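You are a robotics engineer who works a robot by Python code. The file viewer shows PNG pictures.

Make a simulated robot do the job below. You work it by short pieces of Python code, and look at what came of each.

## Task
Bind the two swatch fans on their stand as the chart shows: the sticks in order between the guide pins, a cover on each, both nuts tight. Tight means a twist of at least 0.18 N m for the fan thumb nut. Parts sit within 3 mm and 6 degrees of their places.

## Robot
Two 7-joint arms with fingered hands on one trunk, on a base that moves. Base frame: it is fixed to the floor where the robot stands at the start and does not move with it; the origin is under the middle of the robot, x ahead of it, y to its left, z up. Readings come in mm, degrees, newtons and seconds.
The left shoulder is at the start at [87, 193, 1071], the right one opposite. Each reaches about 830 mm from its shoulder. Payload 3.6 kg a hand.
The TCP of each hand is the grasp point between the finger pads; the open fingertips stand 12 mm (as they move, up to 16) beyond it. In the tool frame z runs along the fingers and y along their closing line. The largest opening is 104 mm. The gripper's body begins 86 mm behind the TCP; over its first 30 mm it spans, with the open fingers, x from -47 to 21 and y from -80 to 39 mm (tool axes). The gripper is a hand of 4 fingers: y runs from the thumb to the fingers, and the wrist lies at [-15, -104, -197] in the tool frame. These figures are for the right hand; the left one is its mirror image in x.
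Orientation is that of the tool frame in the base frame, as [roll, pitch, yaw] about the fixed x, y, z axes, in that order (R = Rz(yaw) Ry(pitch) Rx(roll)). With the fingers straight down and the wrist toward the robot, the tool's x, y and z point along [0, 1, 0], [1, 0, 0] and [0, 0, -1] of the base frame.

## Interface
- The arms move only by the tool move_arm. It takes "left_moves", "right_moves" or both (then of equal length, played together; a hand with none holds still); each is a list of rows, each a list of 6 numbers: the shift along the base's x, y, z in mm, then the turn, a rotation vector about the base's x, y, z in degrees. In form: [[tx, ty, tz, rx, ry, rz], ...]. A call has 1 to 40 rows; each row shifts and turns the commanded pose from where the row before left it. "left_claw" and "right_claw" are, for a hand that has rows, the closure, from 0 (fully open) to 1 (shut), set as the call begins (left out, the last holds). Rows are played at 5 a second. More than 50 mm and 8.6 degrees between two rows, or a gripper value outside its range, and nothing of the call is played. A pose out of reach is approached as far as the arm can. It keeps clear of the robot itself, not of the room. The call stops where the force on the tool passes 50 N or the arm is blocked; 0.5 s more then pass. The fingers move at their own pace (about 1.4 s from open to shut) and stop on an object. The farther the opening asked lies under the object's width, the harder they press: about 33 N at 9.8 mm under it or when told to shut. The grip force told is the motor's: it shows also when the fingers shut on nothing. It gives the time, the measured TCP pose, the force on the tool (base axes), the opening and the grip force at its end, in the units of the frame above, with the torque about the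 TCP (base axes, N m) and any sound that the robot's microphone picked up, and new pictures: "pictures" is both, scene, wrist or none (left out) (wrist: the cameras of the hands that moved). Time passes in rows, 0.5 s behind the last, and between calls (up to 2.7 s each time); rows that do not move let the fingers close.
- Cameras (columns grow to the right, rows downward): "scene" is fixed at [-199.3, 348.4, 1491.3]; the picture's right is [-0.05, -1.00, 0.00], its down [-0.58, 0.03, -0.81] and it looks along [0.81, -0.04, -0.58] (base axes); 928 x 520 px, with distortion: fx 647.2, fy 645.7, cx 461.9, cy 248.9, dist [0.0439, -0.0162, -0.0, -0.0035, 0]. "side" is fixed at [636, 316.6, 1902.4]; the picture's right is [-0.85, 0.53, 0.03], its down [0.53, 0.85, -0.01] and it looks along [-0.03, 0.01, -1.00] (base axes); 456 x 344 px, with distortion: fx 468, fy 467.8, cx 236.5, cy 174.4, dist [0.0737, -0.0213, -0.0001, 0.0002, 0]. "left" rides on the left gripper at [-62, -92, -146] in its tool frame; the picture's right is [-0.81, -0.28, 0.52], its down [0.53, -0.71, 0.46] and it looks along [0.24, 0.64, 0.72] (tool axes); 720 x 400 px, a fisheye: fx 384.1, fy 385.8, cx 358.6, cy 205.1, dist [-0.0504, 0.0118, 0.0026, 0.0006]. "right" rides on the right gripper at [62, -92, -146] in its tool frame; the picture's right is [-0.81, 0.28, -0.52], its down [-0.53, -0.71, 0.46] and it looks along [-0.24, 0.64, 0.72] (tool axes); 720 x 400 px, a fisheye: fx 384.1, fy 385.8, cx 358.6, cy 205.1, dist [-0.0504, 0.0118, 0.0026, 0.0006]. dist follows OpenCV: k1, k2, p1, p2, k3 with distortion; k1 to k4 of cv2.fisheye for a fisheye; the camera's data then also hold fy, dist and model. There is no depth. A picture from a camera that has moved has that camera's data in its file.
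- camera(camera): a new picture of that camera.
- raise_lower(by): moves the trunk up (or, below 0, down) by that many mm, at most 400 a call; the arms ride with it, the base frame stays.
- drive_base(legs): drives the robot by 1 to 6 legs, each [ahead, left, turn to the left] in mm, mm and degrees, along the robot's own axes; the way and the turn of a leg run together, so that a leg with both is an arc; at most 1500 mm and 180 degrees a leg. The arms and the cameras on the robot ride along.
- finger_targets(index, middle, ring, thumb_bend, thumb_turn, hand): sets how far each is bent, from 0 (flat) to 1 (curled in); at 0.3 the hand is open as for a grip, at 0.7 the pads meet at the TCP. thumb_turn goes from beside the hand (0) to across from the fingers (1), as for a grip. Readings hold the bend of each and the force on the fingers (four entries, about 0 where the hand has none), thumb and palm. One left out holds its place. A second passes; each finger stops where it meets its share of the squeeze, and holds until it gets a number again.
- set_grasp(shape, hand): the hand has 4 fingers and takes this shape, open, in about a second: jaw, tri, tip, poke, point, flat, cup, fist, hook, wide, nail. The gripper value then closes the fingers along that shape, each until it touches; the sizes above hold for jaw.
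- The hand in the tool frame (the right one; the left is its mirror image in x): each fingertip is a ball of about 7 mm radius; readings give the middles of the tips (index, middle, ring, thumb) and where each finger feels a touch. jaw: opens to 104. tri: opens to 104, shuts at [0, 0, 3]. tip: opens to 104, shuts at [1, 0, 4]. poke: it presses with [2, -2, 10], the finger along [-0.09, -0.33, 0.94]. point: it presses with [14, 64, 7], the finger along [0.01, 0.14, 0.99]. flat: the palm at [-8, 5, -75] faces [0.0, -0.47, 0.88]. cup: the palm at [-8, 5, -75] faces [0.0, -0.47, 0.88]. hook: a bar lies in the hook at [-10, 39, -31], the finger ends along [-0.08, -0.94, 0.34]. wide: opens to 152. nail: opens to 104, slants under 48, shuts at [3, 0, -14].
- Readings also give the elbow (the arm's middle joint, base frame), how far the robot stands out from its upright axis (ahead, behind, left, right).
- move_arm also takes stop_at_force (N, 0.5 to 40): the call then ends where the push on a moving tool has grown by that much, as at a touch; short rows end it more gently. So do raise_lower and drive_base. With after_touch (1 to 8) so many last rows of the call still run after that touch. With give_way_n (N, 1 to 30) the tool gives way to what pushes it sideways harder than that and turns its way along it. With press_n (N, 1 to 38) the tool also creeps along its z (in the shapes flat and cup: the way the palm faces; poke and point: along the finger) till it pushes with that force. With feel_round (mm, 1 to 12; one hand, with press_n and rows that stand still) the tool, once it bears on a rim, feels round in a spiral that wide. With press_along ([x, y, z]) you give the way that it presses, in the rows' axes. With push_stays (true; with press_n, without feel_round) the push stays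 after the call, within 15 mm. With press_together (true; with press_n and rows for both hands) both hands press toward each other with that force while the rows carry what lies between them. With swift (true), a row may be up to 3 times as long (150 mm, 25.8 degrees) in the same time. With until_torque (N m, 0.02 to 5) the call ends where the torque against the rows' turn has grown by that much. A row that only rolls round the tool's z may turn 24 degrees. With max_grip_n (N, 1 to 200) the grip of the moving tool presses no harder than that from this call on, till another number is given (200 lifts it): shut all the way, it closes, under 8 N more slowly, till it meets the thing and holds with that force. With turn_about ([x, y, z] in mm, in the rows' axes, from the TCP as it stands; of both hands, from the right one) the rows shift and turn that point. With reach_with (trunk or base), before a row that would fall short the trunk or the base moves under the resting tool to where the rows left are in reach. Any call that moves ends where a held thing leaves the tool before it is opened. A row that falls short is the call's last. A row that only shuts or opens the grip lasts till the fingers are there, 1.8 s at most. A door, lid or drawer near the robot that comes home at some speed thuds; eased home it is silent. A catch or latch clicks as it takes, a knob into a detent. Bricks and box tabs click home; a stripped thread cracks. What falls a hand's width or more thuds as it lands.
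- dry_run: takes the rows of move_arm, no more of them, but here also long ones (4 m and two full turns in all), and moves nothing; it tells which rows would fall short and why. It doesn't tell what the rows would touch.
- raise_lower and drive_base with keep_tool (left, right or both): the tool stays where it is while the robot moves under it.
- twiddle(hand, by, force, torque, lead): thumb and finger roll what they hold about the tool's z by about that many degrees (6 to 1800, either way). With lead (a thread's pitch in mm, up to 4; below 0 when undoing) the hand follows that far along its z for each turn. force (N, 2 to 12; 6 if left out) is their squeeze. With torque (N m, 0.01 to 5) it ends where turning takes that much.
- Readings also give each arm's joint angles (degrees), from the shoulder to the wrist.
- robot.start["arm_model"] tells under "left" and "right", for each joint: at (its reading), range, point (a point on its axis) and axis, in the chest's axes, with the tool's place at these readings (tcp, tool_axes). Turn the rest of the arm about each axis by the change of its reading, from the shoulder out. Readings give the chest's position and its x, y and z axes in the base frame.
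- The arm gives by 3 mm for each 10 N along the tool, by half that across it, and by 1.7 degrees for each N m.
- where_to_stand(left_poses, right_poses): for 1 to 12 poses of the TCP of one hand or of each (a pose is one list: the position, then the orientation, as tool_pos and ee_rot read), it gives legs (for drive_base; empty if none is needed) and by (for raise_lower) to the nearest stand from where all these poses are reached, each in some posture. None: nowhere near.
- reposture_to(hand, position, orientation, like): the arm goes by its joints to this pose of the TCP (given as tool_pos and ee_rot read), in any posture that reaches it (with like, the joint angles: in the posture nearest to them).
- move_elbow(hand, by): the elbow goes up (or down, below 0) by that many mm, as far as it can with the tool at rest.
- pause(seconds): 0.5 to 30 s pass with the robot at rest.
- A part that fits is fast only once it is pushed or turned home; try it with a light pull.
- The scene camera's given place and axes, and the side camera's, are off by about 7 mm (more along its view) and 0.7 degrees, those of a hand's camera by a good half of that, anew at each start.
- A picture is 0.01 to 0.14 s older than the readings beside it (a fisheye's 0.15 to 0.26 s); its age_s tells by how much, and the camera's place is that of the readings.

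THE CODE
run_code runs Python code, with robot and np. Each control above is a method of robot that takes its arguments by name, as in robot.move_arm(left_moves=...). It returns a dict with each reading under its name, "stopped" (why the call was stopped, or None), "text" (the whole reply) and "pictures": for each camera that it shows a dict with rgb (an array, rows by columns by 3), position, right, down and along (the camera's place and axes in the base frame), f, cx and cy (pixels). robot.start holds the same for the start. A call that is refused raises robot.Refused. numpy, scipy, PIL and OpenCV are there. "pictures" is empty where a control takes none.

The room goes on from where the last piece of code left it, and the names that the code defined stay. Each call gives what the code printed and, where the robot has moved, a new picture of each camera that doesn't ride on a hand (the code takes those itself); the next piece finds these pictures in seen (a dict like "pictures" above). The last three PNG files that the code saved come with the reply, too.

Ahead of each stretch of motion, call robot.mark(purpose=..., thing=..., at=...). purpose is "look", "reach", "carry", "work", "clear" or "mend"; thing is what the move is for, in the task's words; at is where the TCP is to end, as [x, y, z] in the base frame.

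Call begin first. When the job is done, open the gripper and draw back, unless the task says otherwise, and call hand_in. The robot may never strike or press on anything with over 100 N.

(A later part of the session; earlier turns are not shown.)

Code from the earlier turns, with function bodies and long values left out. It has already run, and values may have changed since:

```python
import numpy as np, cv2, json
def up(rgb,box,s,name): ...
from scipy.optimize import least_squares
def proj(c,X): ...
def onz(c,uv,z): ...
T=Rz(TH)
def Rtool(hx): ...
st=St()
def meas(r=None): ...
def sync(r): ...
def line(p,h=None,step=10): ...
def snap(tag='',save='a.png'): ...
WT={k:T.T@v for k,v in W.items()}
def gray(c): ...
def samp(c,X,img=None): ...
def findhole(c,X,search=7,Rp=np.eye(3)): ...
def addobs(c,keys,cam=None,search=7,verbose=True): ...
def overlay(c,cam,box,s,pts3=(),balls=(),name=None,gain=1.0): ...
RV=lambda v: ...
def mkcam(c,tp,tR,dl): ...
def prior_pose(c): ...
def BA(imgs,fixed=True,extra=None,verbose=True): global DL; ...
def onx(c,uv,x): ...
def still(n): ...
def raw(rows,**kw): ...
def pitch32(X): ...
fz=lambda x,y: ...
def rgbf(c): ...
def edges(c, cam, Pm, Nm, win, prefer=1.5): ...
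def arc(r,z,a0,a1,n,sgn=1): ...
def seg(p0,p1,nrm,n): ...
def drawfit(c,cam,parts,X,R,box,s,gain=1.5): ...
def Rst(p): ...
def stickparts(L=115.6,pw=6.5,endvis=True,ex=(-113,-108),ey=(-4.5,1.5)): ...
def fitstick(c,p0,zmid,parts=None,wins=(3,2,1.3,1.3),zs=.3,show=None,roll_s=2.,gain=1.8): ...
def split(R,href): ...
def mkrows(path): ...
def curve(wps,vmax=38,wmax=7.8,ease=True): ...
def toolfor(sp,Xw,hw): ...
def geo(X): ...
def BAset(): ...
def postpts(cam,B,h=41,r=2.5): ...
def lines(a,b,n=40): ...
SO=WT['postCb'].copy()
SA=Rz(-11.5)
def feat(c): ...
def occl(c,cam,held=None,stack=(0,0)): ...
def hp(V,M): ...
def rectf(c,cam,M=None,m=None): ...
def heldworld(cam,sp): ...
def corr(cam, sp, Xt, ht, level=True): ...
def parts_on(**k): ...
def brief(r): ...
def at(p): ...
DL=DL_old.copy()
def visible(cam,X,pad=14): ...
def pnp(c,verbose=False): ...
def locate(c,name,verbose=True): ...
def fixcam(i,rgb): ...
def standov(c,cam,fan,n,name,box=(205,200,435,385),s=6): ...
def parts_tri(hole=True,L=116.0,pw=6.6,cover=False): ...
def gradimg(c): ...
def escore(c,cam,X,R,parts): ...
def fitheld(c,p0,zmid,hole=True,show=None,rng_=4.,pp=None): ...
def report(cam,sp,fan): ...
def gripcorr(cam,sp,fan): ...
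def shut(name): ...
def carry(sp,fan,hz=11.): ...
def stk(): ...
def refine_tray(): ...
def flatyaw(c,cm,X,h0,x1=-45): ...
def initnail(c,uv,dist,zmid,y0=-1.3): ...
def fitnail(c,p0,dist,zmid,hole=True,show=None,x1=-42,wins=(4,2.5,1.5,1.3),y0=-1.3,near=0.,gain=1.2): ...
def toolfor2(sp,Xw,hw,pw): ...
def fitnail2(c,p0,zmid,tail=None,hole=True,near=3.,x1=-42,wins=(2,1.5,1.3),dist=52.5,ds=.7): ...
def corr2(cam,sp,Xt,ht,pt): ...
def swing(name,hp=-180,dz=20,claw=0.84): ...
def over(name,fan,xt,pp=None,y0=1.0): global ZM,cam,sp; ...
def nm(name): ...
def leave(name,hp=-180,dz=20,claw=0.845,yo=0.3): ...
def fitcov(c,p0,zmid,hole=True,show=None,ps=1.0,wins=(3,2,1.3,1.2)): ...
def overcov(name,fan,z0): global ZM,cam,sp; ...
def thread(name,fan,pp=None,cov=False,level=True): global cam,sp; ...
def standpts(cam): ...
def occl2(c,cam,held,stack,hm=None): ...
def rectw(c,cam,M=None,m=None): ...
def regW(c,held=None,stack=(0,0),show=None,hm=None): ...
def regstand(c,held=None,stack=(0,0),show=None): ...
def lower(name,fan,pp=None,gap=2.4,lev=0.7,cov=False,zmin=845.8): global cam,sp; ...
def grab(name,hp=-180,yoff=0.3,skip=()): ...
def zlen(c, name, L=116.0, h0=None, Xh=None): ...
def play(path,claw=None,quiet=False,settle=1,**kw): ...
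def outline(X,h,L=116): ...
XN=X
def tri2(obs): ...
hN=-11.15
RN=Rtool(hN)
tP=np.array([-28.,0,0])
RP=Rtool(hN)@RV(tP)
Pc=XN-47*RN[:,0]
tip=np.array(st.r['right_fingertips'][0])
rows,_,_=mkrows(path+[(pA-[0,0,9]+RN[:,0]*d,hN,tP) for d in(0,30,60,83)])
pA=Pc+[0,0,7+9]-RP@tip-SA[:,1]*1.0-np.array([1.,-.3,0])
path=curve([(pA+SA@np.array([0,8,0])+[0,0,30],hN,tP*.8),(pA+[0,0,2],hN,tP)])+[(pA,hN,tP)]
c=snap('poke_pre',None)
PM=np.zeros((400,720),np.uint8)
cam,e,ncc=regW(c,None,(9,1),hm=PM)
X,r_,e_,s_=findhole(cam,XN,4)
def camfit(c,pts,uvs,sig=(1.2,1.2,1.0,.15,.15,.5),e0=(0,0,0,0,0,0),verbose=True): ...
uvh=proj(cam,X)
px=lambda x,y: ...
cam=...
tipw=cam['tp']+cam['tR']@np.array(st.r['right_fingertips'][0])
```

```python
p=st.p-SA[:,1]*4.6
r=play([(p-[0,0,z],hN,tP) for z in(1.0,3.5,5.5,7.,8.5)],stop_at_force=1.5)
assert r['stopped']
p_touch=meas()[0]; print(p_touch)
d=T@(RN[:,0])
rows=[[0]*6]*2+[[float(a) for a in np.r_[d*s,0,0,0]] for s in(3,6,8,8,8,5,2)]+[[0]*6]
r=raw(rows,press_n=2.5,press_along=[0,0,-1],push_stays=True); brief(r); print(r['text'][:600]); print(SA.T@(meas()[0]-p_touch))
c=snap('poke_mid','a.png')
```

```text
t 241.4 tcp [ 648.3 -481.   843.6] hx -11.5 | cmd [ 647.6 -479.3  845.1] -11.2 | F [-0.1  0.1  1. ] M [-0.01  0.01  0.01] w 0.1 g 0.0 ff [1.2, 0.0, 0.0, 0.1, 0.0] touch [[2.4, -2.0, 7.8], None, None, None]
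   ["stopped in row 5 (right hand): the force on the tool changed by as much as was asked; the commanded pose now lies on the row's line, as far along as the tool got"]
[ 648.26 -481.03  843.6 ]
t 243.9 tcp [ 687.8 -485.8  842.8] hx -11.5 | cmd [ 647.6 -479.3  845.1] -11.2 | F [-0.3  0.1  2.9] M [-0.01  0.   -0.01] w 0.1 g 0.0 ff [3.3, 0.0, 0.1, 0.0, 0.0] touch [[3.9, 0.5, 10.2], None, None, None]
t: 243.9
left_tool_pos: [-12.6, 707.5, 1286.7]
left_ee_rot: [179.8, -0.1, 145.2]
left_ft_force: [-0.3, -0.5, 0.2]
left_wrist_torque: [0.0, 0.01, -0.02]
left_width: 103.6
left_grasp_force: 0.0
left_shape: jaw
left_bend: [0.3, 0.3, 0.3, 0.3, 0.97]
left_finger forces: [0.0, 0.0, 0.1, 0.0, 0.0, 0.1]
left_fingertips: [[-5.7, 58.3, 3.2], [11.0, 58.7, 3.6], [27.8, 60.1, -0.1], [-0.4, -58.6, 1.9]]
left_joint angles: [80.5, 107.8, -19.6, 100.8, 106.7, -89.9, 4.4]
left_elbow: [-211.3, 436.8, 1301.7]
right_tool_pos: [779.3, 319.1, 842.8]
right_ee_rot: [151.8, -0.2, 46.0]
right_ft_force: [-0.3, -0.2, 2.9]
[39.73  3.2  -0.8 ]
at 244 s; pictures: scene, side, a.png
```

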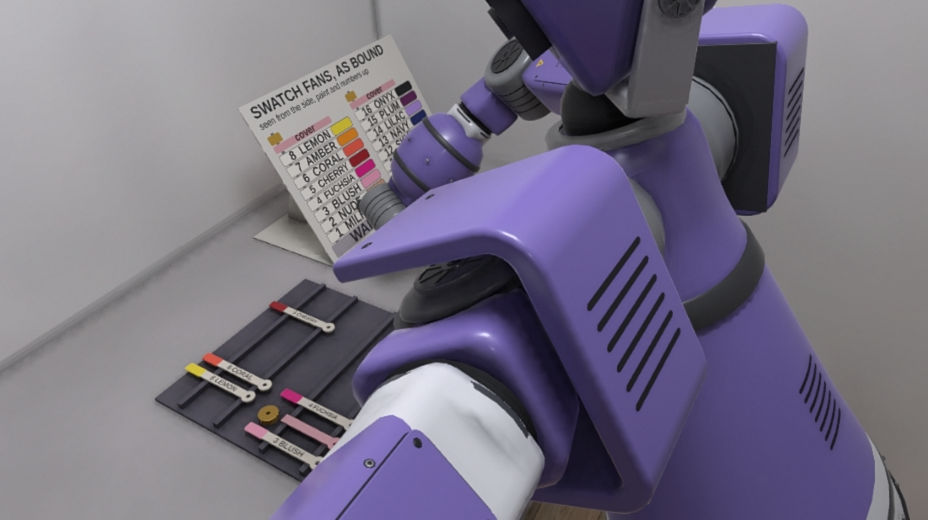

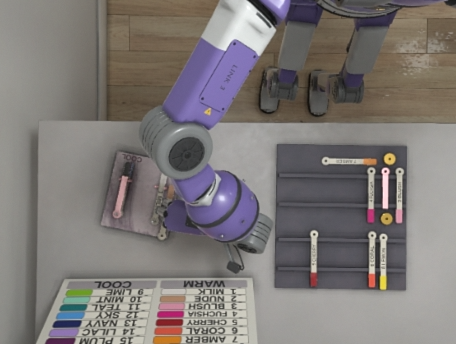

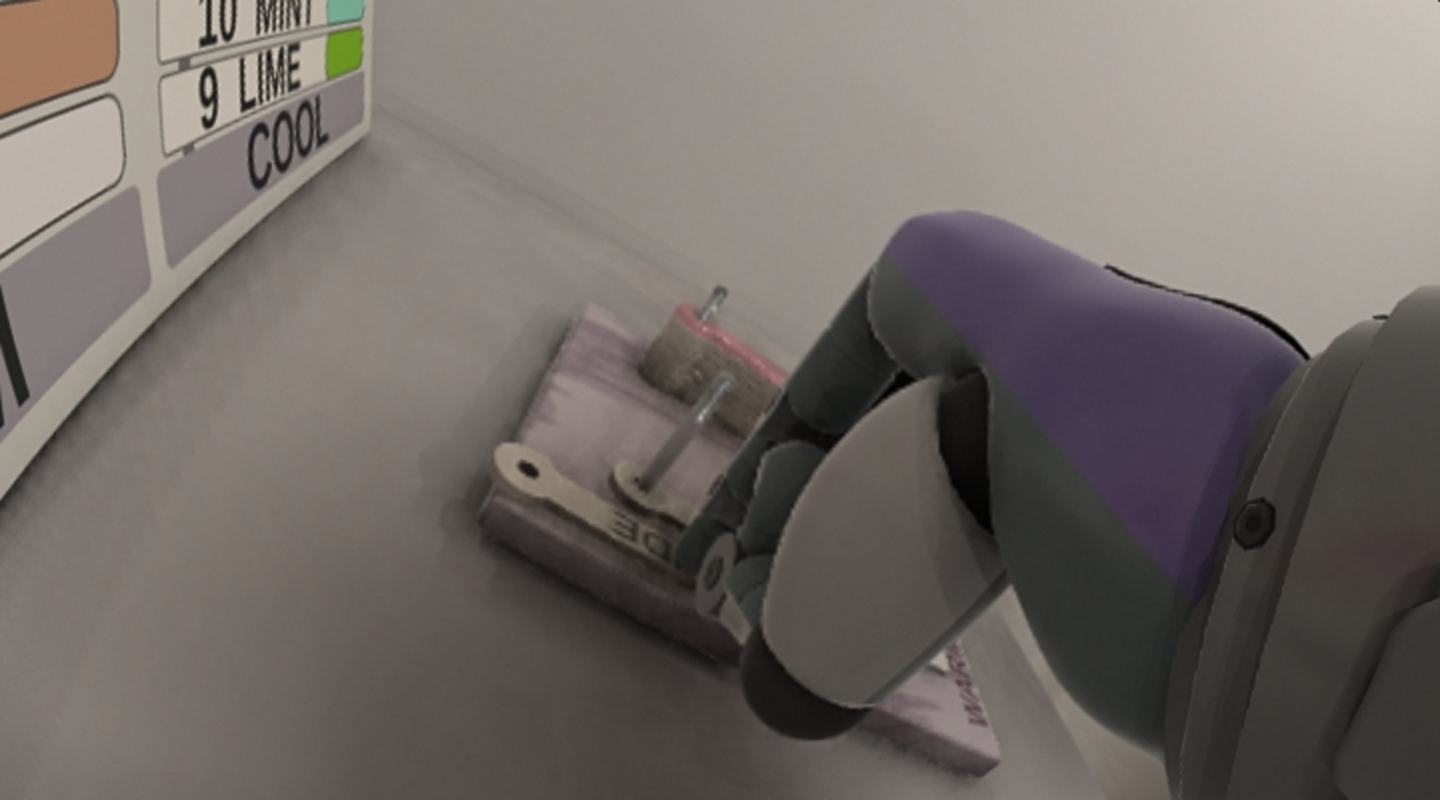

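```python
print(r['right_fingertips'])
up(c['rgb'],(225,130,425,330),7,'b.png')
tp,tR=prior_pose(c); cam=mkcam(c,tp+[.6,-.7,-.8],RV([0,0,-.3])@tR,DL)
X,r_,e_,s_=findhole(cam,onz(cam,np.array([264,234.]),833.2),4); print(SA.T@(X-SO),r_,flatyaw(c,cam,X,-11,-35))
overlay(c,cam,(225,130,525,400),4.5,pts3=outline(X,hN)+standpts(cam),gain=2,name='a.png')
```

```text
[[2.0, 1.5, 3.3], [-8.5, -4.1, -46.8], [-24.0, -6.7, -55.8], [6.4, -3.1, -41.2]]
[ 29.79 104.26   2.99] 2.7668240959959873 -11.39999999999992
at 244 s; pictures: b.png, a.png
```

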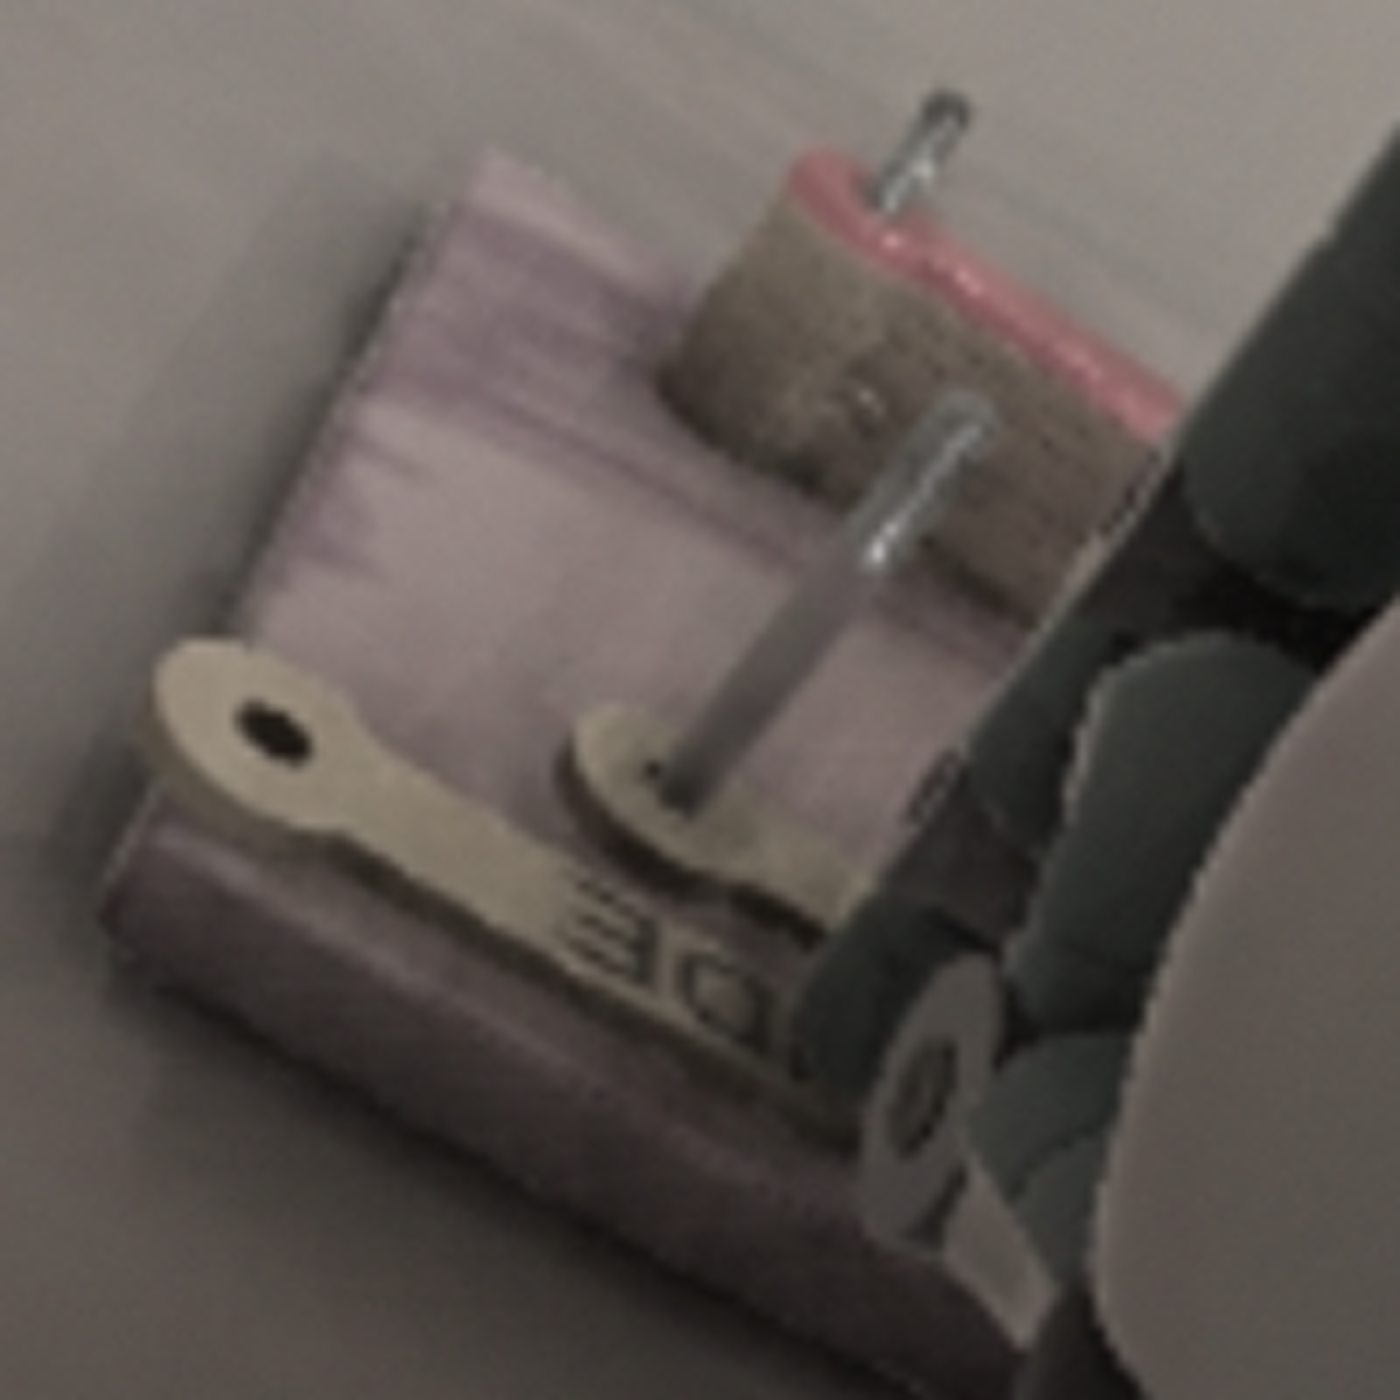

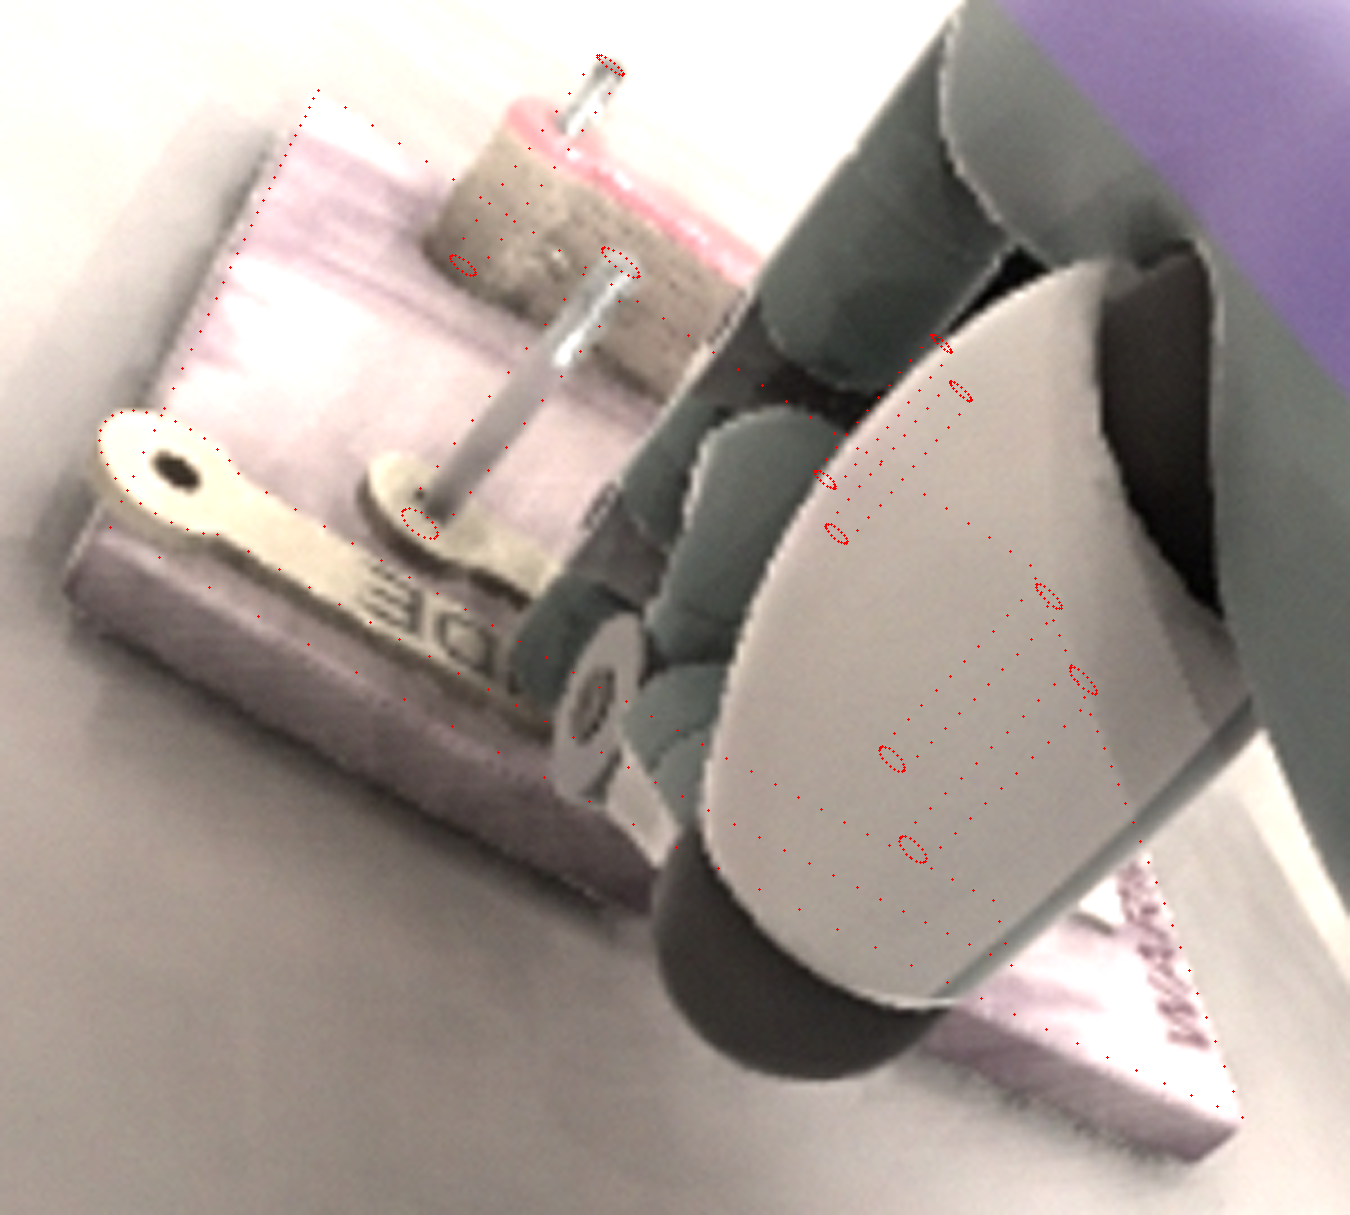

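```python
rows=[[float(a) for a in np.r_[d*s,0,0,0]] for s in(3,7,9,9,8,5,3)]+[[0]*6]
r=raw(rows,press_n=2.5,press_along=[0,0,-1]); brief(r); print(SA.T@(meas()[0]-p_touch))
c=snap('poke_end',None); tp,tR=prior_pose(c); cam=mkcam(c,tp+[.6,-.7,-.8],RV([0,0,-.3])@tR,DL)
X,r_,e_,s_=findhole(cam,XN+83.5*RN[:,0],5); hN2=flatyaw(c,cam,X,-11,-35); print(SA.T@(X-SO),r_,s_,hN2)
overlay(c,cam,(225,130,525,400),4.5,pts3=outline(X,hN)+standpts(cam),gain=2,name='a.png')
```

```text
t 245.8 tcp [ 730.  -495.5  844.6] hx -11.5 | cmd [ 647.6 -479.3  845.1] -11.2 | F [-1.6  0.7  3.8] M [ 0.01 -0.01 -0.06] w 0.1 g 0.1 ff [3.4, 0.1, 0.0, 0.0, 0.0] touch [[6.0, -7.3, 7.8], None, None, None]
[82.99  2.16  1.  ]
[ 76.63 110.34   2.99] 2.9074034664012616 4.400501200008819 -16.599999999999994
at 246 s; pictures: scene, side, a.png
```

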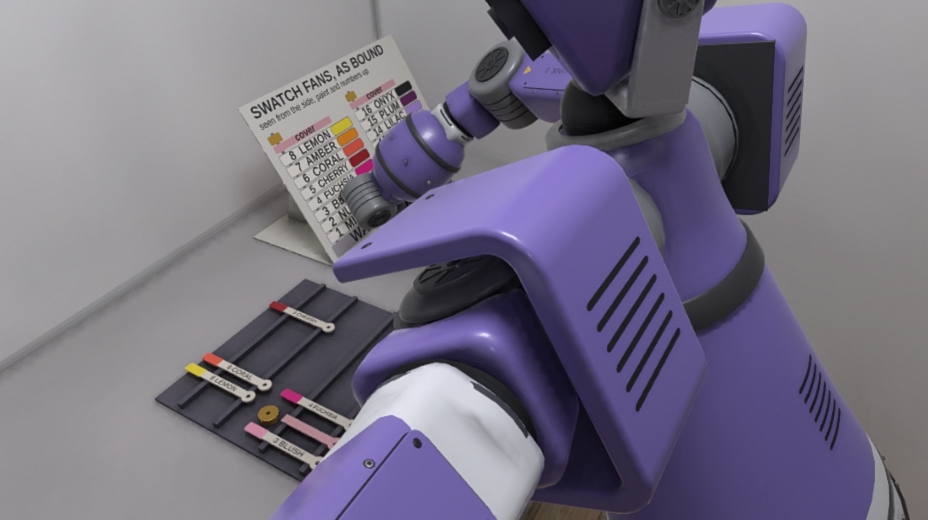

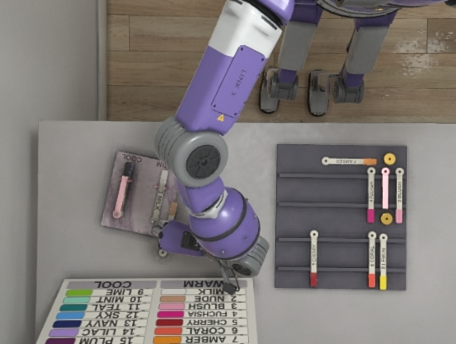

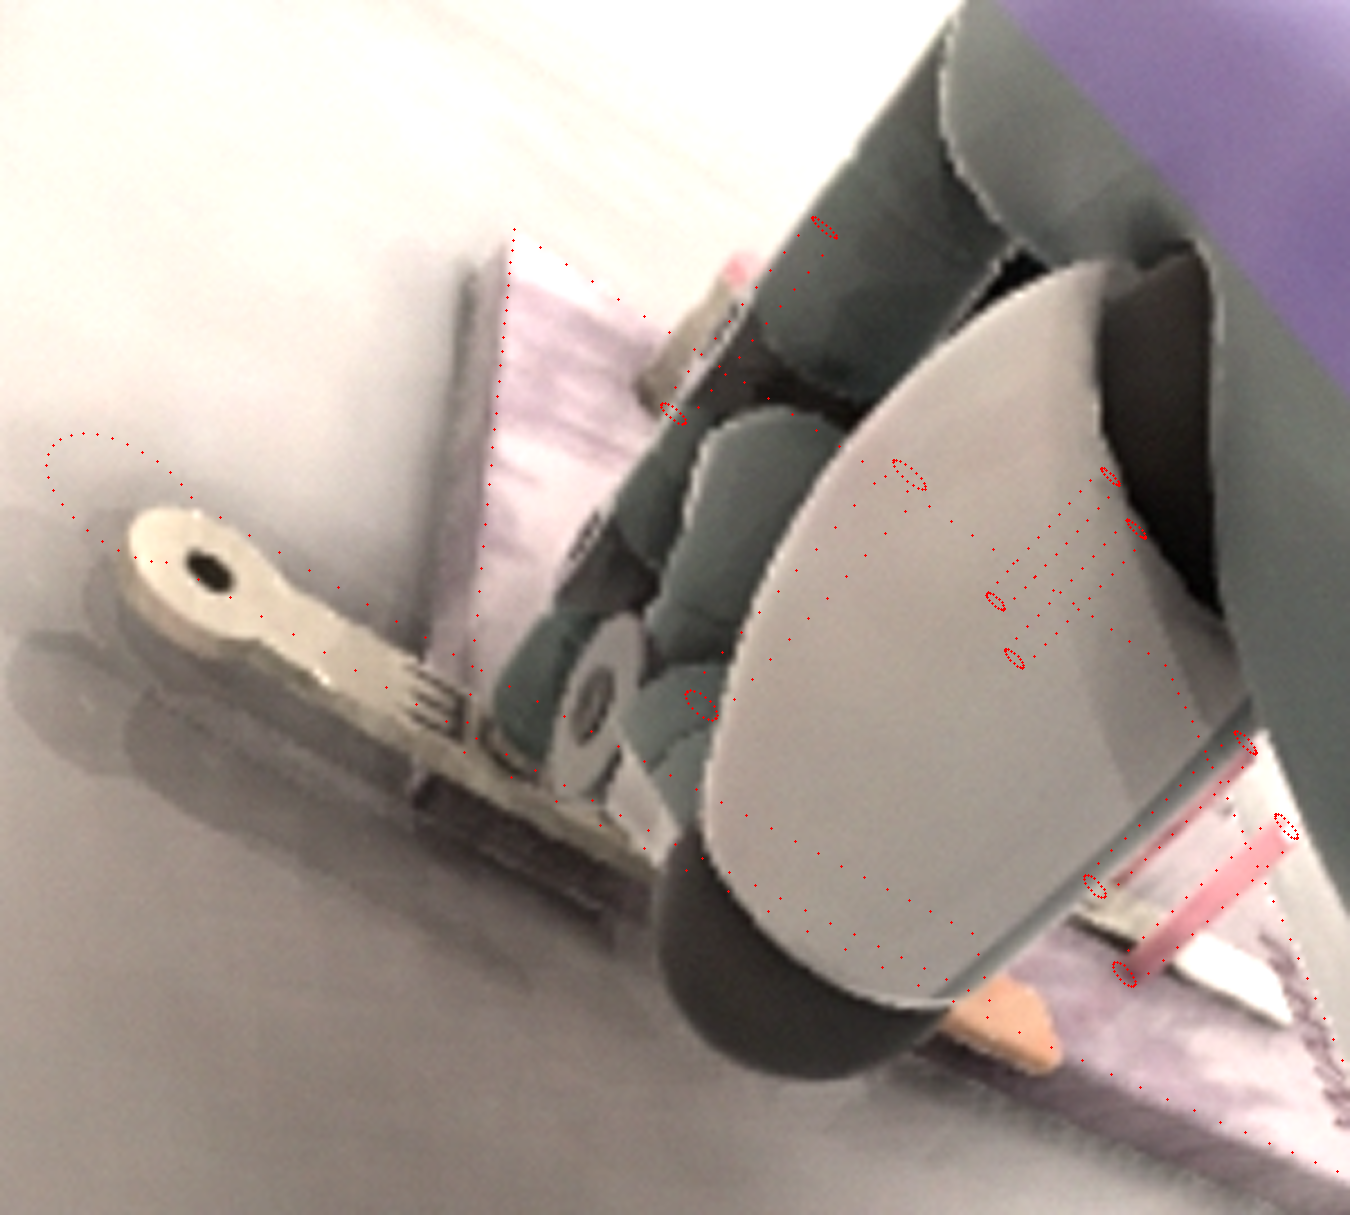

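```python
print(r['right_fingertips'],r['right_bend'])
st.r=robot.pause(seconds=0.5); brief(st.r); print(st.r['right_fingertips'])
c=snap('poke_end2',None); tp,tR=prior_pose(c); cam=mkcam(c,tp+[.6,-.7,-.8],RV([0,0,-.3])@tR,DL)
px=lambda x,y:np.array([225+(x+.5)/4.5-.5,130+(y+.5)/4.5-.5])
X,r_,e_,s_=findhole(cam,onz(cam,px(210,572),833.2),3); hN2=flatyaw(c,cam,X,-11,-35); print(SA.T@(X-SO),r_,s_,hN2)
for uv in [(1058,1062),(1040,1000),(1010,980)]: print(uv,SA.T@(onz(cam,px(*uv),833.2)-SO))
print('corner',SA.T@(onz(cam,px(465,745),830.2)-SO))
print('tip',SA.T@(cam['tp']+cam['tR']@np.array(st.r['right_fingertips'][0])-SO))
overlay(c,cam,(240,220,490,400),6,pts3=outline(X,hN2)+standpts(cam),gain=2,name='a.png')
up(robot.camera(camera='side')['pictures']['side']['rgb'],(120,160,220,280),9,'b.png')
```

```text
[[4.0, -8.2, -1.3], [-8.5, -4.1, -46.8], [-24.0, -6.7, -55.8], [6.4, -3.1, -41.2]] [0.74, 0.93, 0.95, 1.0, 1.0]
t 246.3 tcp [ 730.2 -495.4  844.6] hx -11.5 | cmd [ 647.6 -479.3  845.1] -11.2 | F [0.6 1.  2.8] M [ 0.01 -0.03 -0.04] w 0.1 g 0.1 ff [3.2, 0.0, 0.1, 0.1, 0.0] touch [[5.5, -6.3, 7.6], None, None, None]
[[3.2, -8.4, 0.2], [-8.5, -4.1, -46.8], [-24.0, -6.7, -55.8], [6.4, -3.1, -41.2]]
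[ 65.86 114.14   2.99] 2.738113558584315 95.95707998658118 -13.299999999999947
(1058, 1062) [-49.87 121.61   2.99]
(1040, 1000) [-49.63 110.85   2.99]
(1010, 980) [-44.48 109.72   2.99]
corner [ 33.34 113.98  -0.01]
tip [ 28.74 114.64   9.54]
at 246 s; pictures: scene, side, a.png, b.png
```

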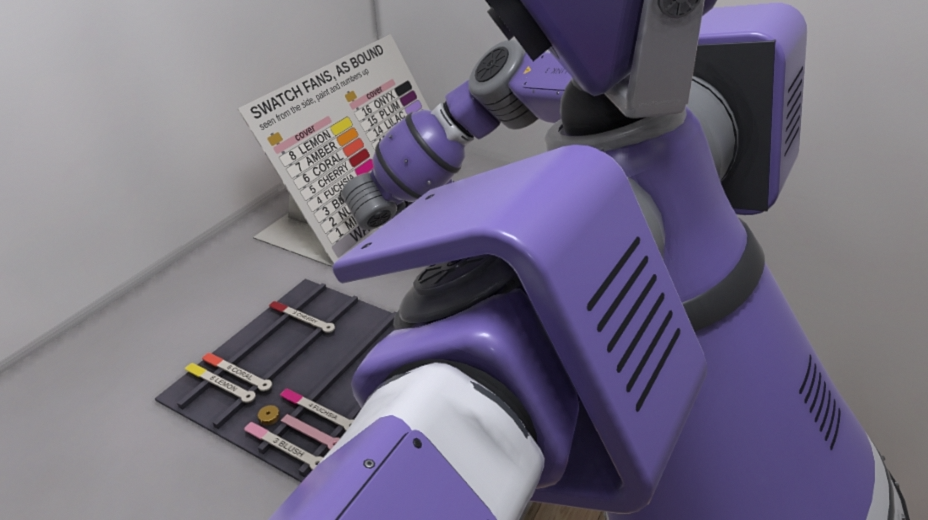

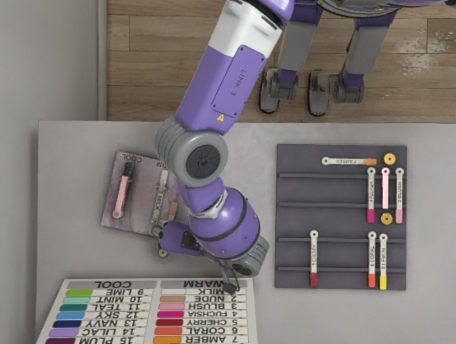

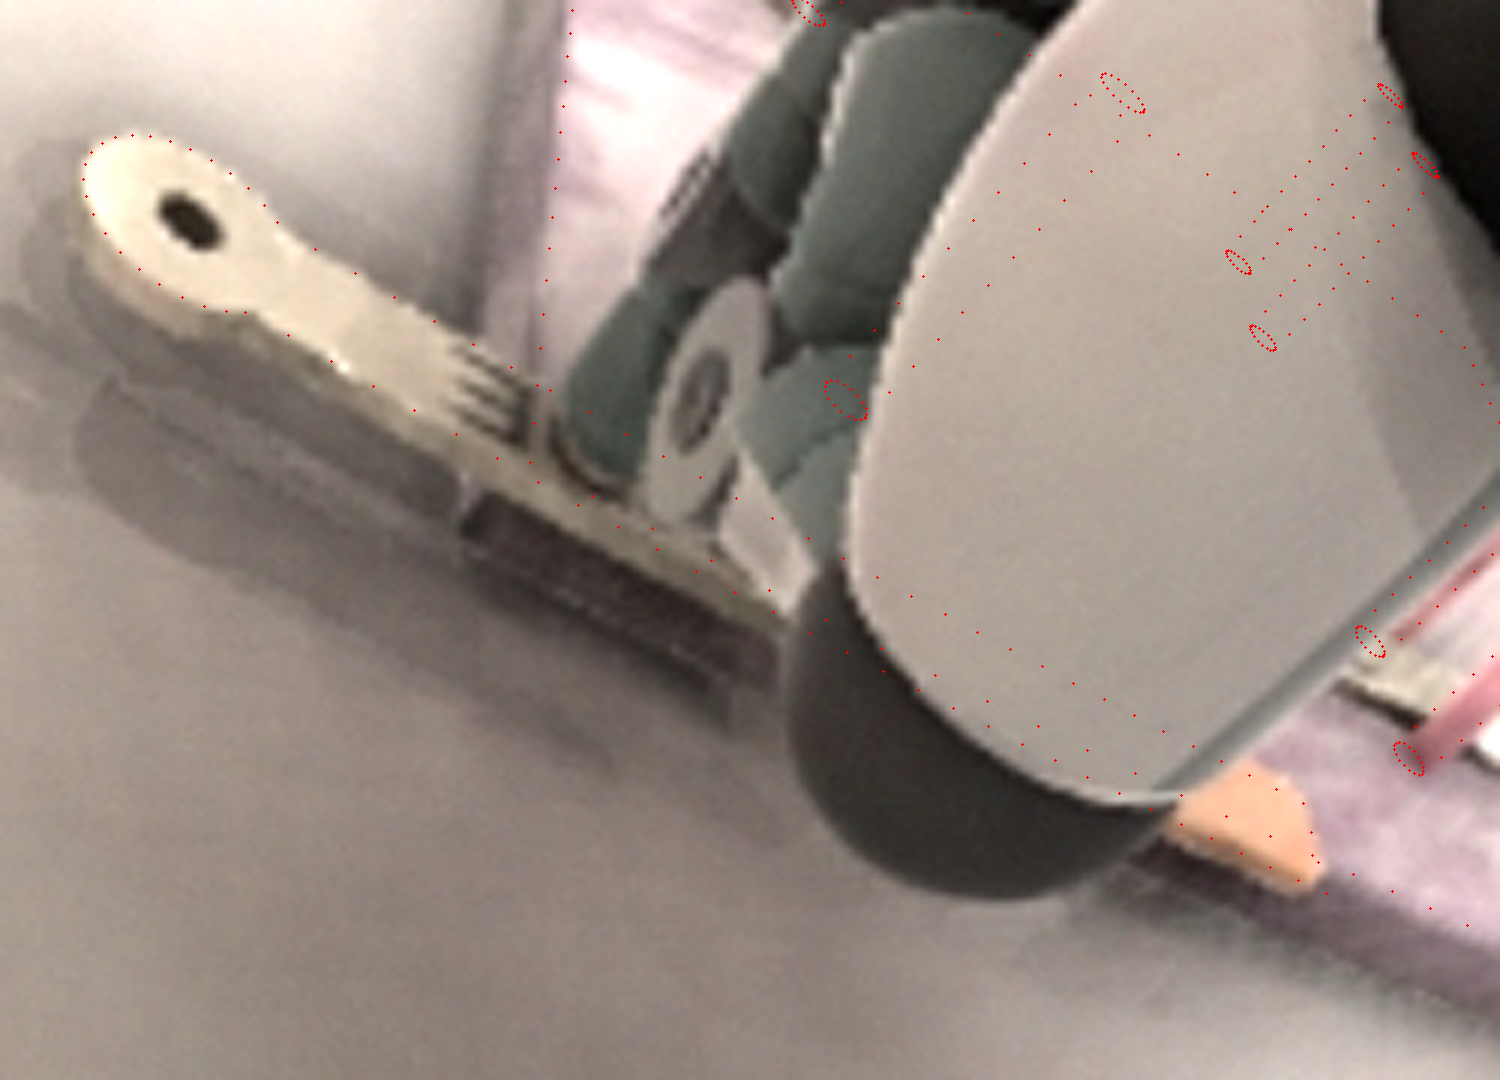

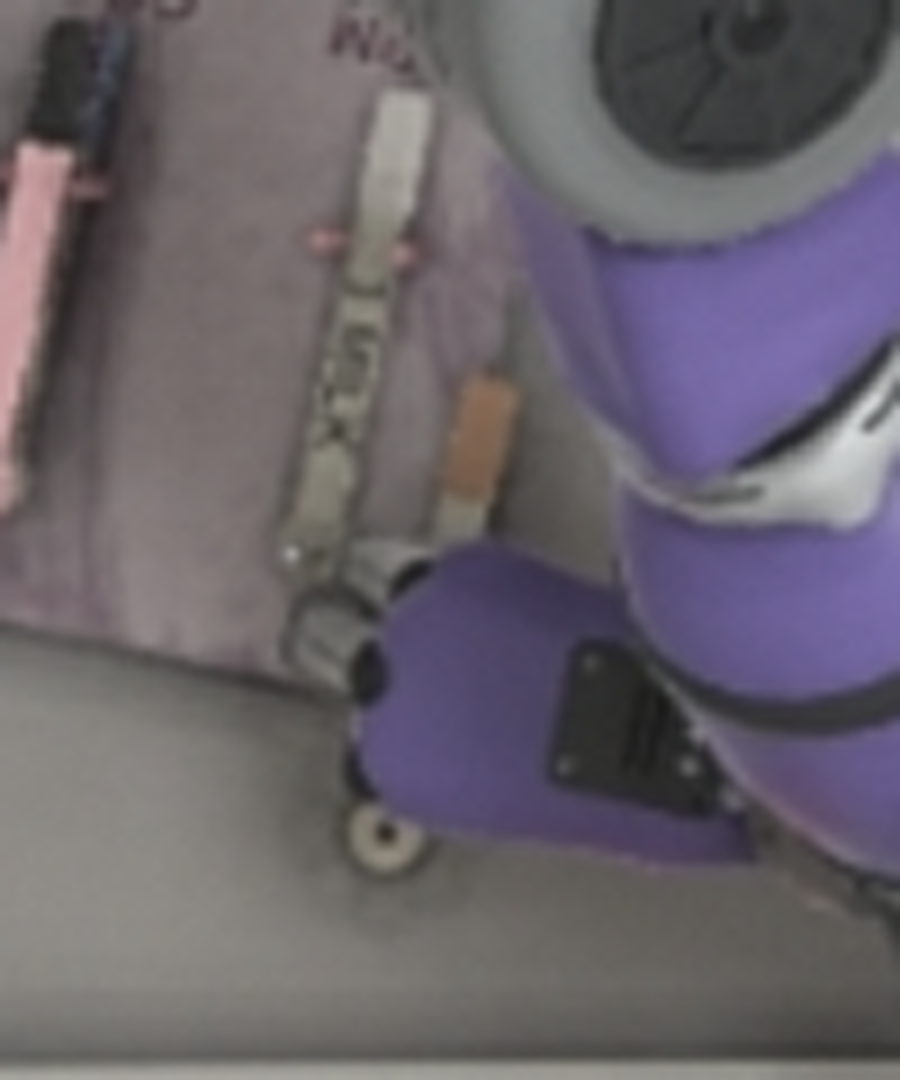

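```python
dy=T@(-SA[:,1]); dx=T@SA[:,0]
rows=[[float(a) for a in np.r_[dy*s-dx*s*.1,0,0,0]] for s in(1,1.5,1.5,1)]+[[0]*6]*2
r=raw(rows,press_n=2.0,press_along=[0,0,-1],max_grip_n=30); brief(r); print(r['right_fingertips'][0])
def lookN(tag,guess):
    c=snap(tag,None); tp,tR=prior_pose(c); cam=mkcam(c,tp+[.6,-.7,-.8],RV([0,0,-.3])@tR,DL)
    X,r_,e_,s_=findhole(cam,guess,9); h=flatyaw(c,cam,X,-12,-35); print('hole',SA.T@(X-SO),round(s_),'heading',round(h,1),'tip',SA.T@(cam['tp']+cam['tR']@np.array(st.r['right_fingertips'][0])-SO))
    overlay(c,cam,(240,200,500,400),5.5,pts3=outline(X,h)+standpts(cam),gain=2,name='a.png'); return X,h
X,hN2=lookN('poke3',X-SA[:,1]*5)
```

```text
t 248.0 tcp [ 729.8 -500.   843.8] hx -11.5 | cmd [ 647.6 -479.3  845.1] -11.2 | F [-0.1  1.3  1. ] M [-0.03 -0.01 -0.02] w 0.1 g 0.1 ff [0.7, 0.0, 0.0, 0.0, 0.0] touch [[2.2, -0.9, 9.0], None, None, None]
[1.8, 1.0, 3.7]
hole [64.47 99.71  2.99] 94 heading -14.2 tip [27.69 99.88  9.87]
at 248 s; pictures: scene, side, a.png
```

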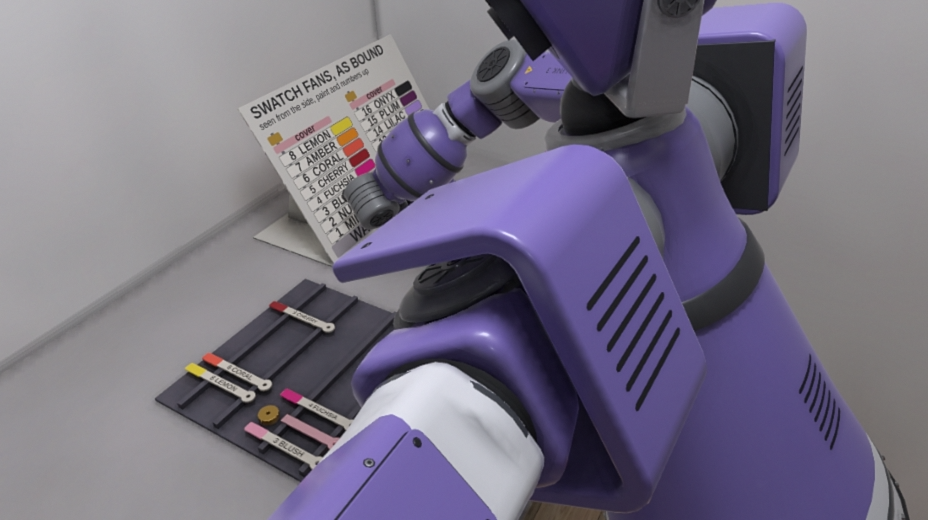

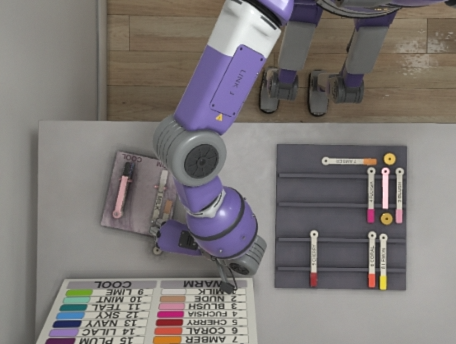

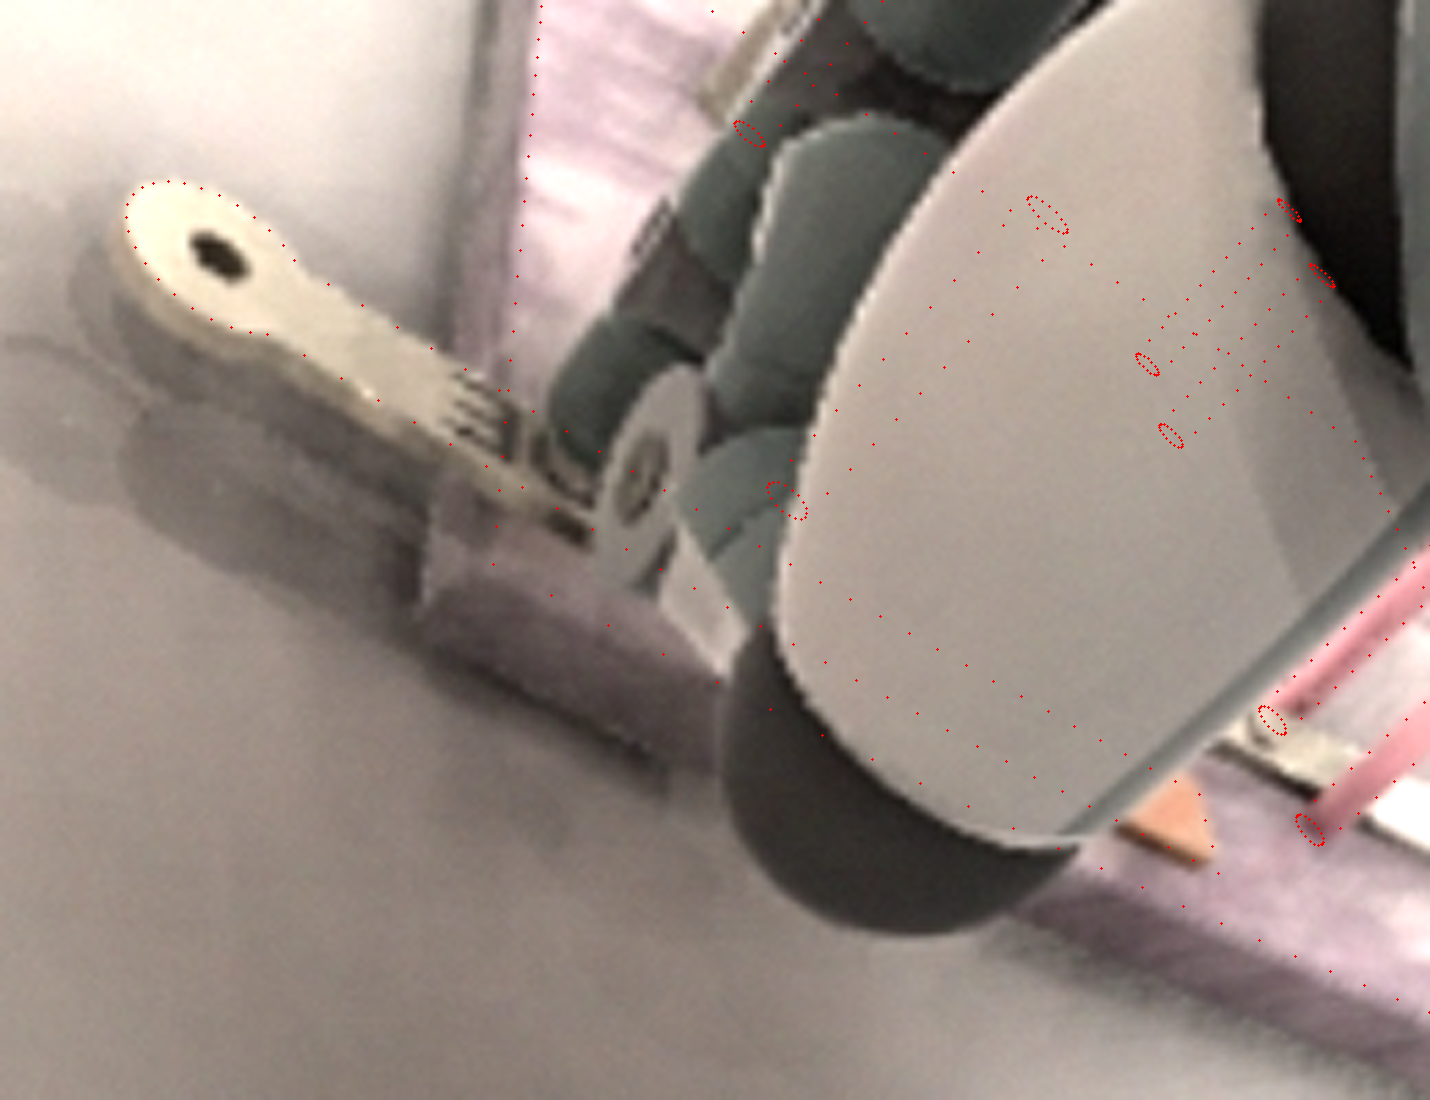

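```python
sync(st.r); h_,t_=split(st.R,st.h); tip=np.array([2.,.8,3.6]); tw=st.p+st.R@tip; RN=Rtool(hN2)
t2=t_+[-5,0,0]; pose=lambda tw_,t:(tw_-Rtool(h_)@RV(t)@tip,h_,t)
tw2=tw-RN[:,0]*10
play([pose(tw+[0,0,3.5],t_*.7+t2*.3),pose(tw-RN[:,0]*5+[0,0,4.5],t_*.3+t2*.7),pose(tw2+[0,0,3.5],t2),pose(tw2+[0,0,.5],t2)],settle=0)
dd=T@(SA[:,0]*10+SA[:,1]*2.5)
rows=[[0]*6]*4+[[float(a) for a in np.r_[dd*s,0,0,0]] for s in(.2,.3,.3,.2)]+[[0]*6]
r=raw(rows,press_n=2.0,press_along=[0,0,-1]); brief(r); print(r['right_fingertips'][0])
X,hN2=lookN('poke4',X+SA[:,0]*8+SA[:,1]*2)
```

```text
t 249.5 tcp [ 719.5 -496.6  843.2] hx -11.6 | cmd [ 720.2 -497.3  844.1] -11.6 | F [ 0.9 -0.4  3.4] M [-0.02 -0.   -0.02] w 0.1 g 0.0 ff [2.0, 0.0, 0.1, 0.0, 0.0] touch [[2.4, -2.9, 8.0], None, None, None]
t 251.7 tcp [ 729.2 -495.5  842.9] hx -11.6 | cmd [ 720.2 -497.3  844.1] -11.6 | F [ 0.2 -0.3  2.4] M [-0.04 -0.    0.02] w 0.1 g 0.0 ff [1.7, 0.1, 0.1, 0.0, 0.0] touch [[2.2, -0.7, 8.9], None, None, None]
[2.2, 2.1, 2.9]
hole [ 72.36 100.06   2.99] 110 heading -13.4 tip [ 26.8  102.91  10.57]
at 252 s; pictures: scene, side, a.png
```

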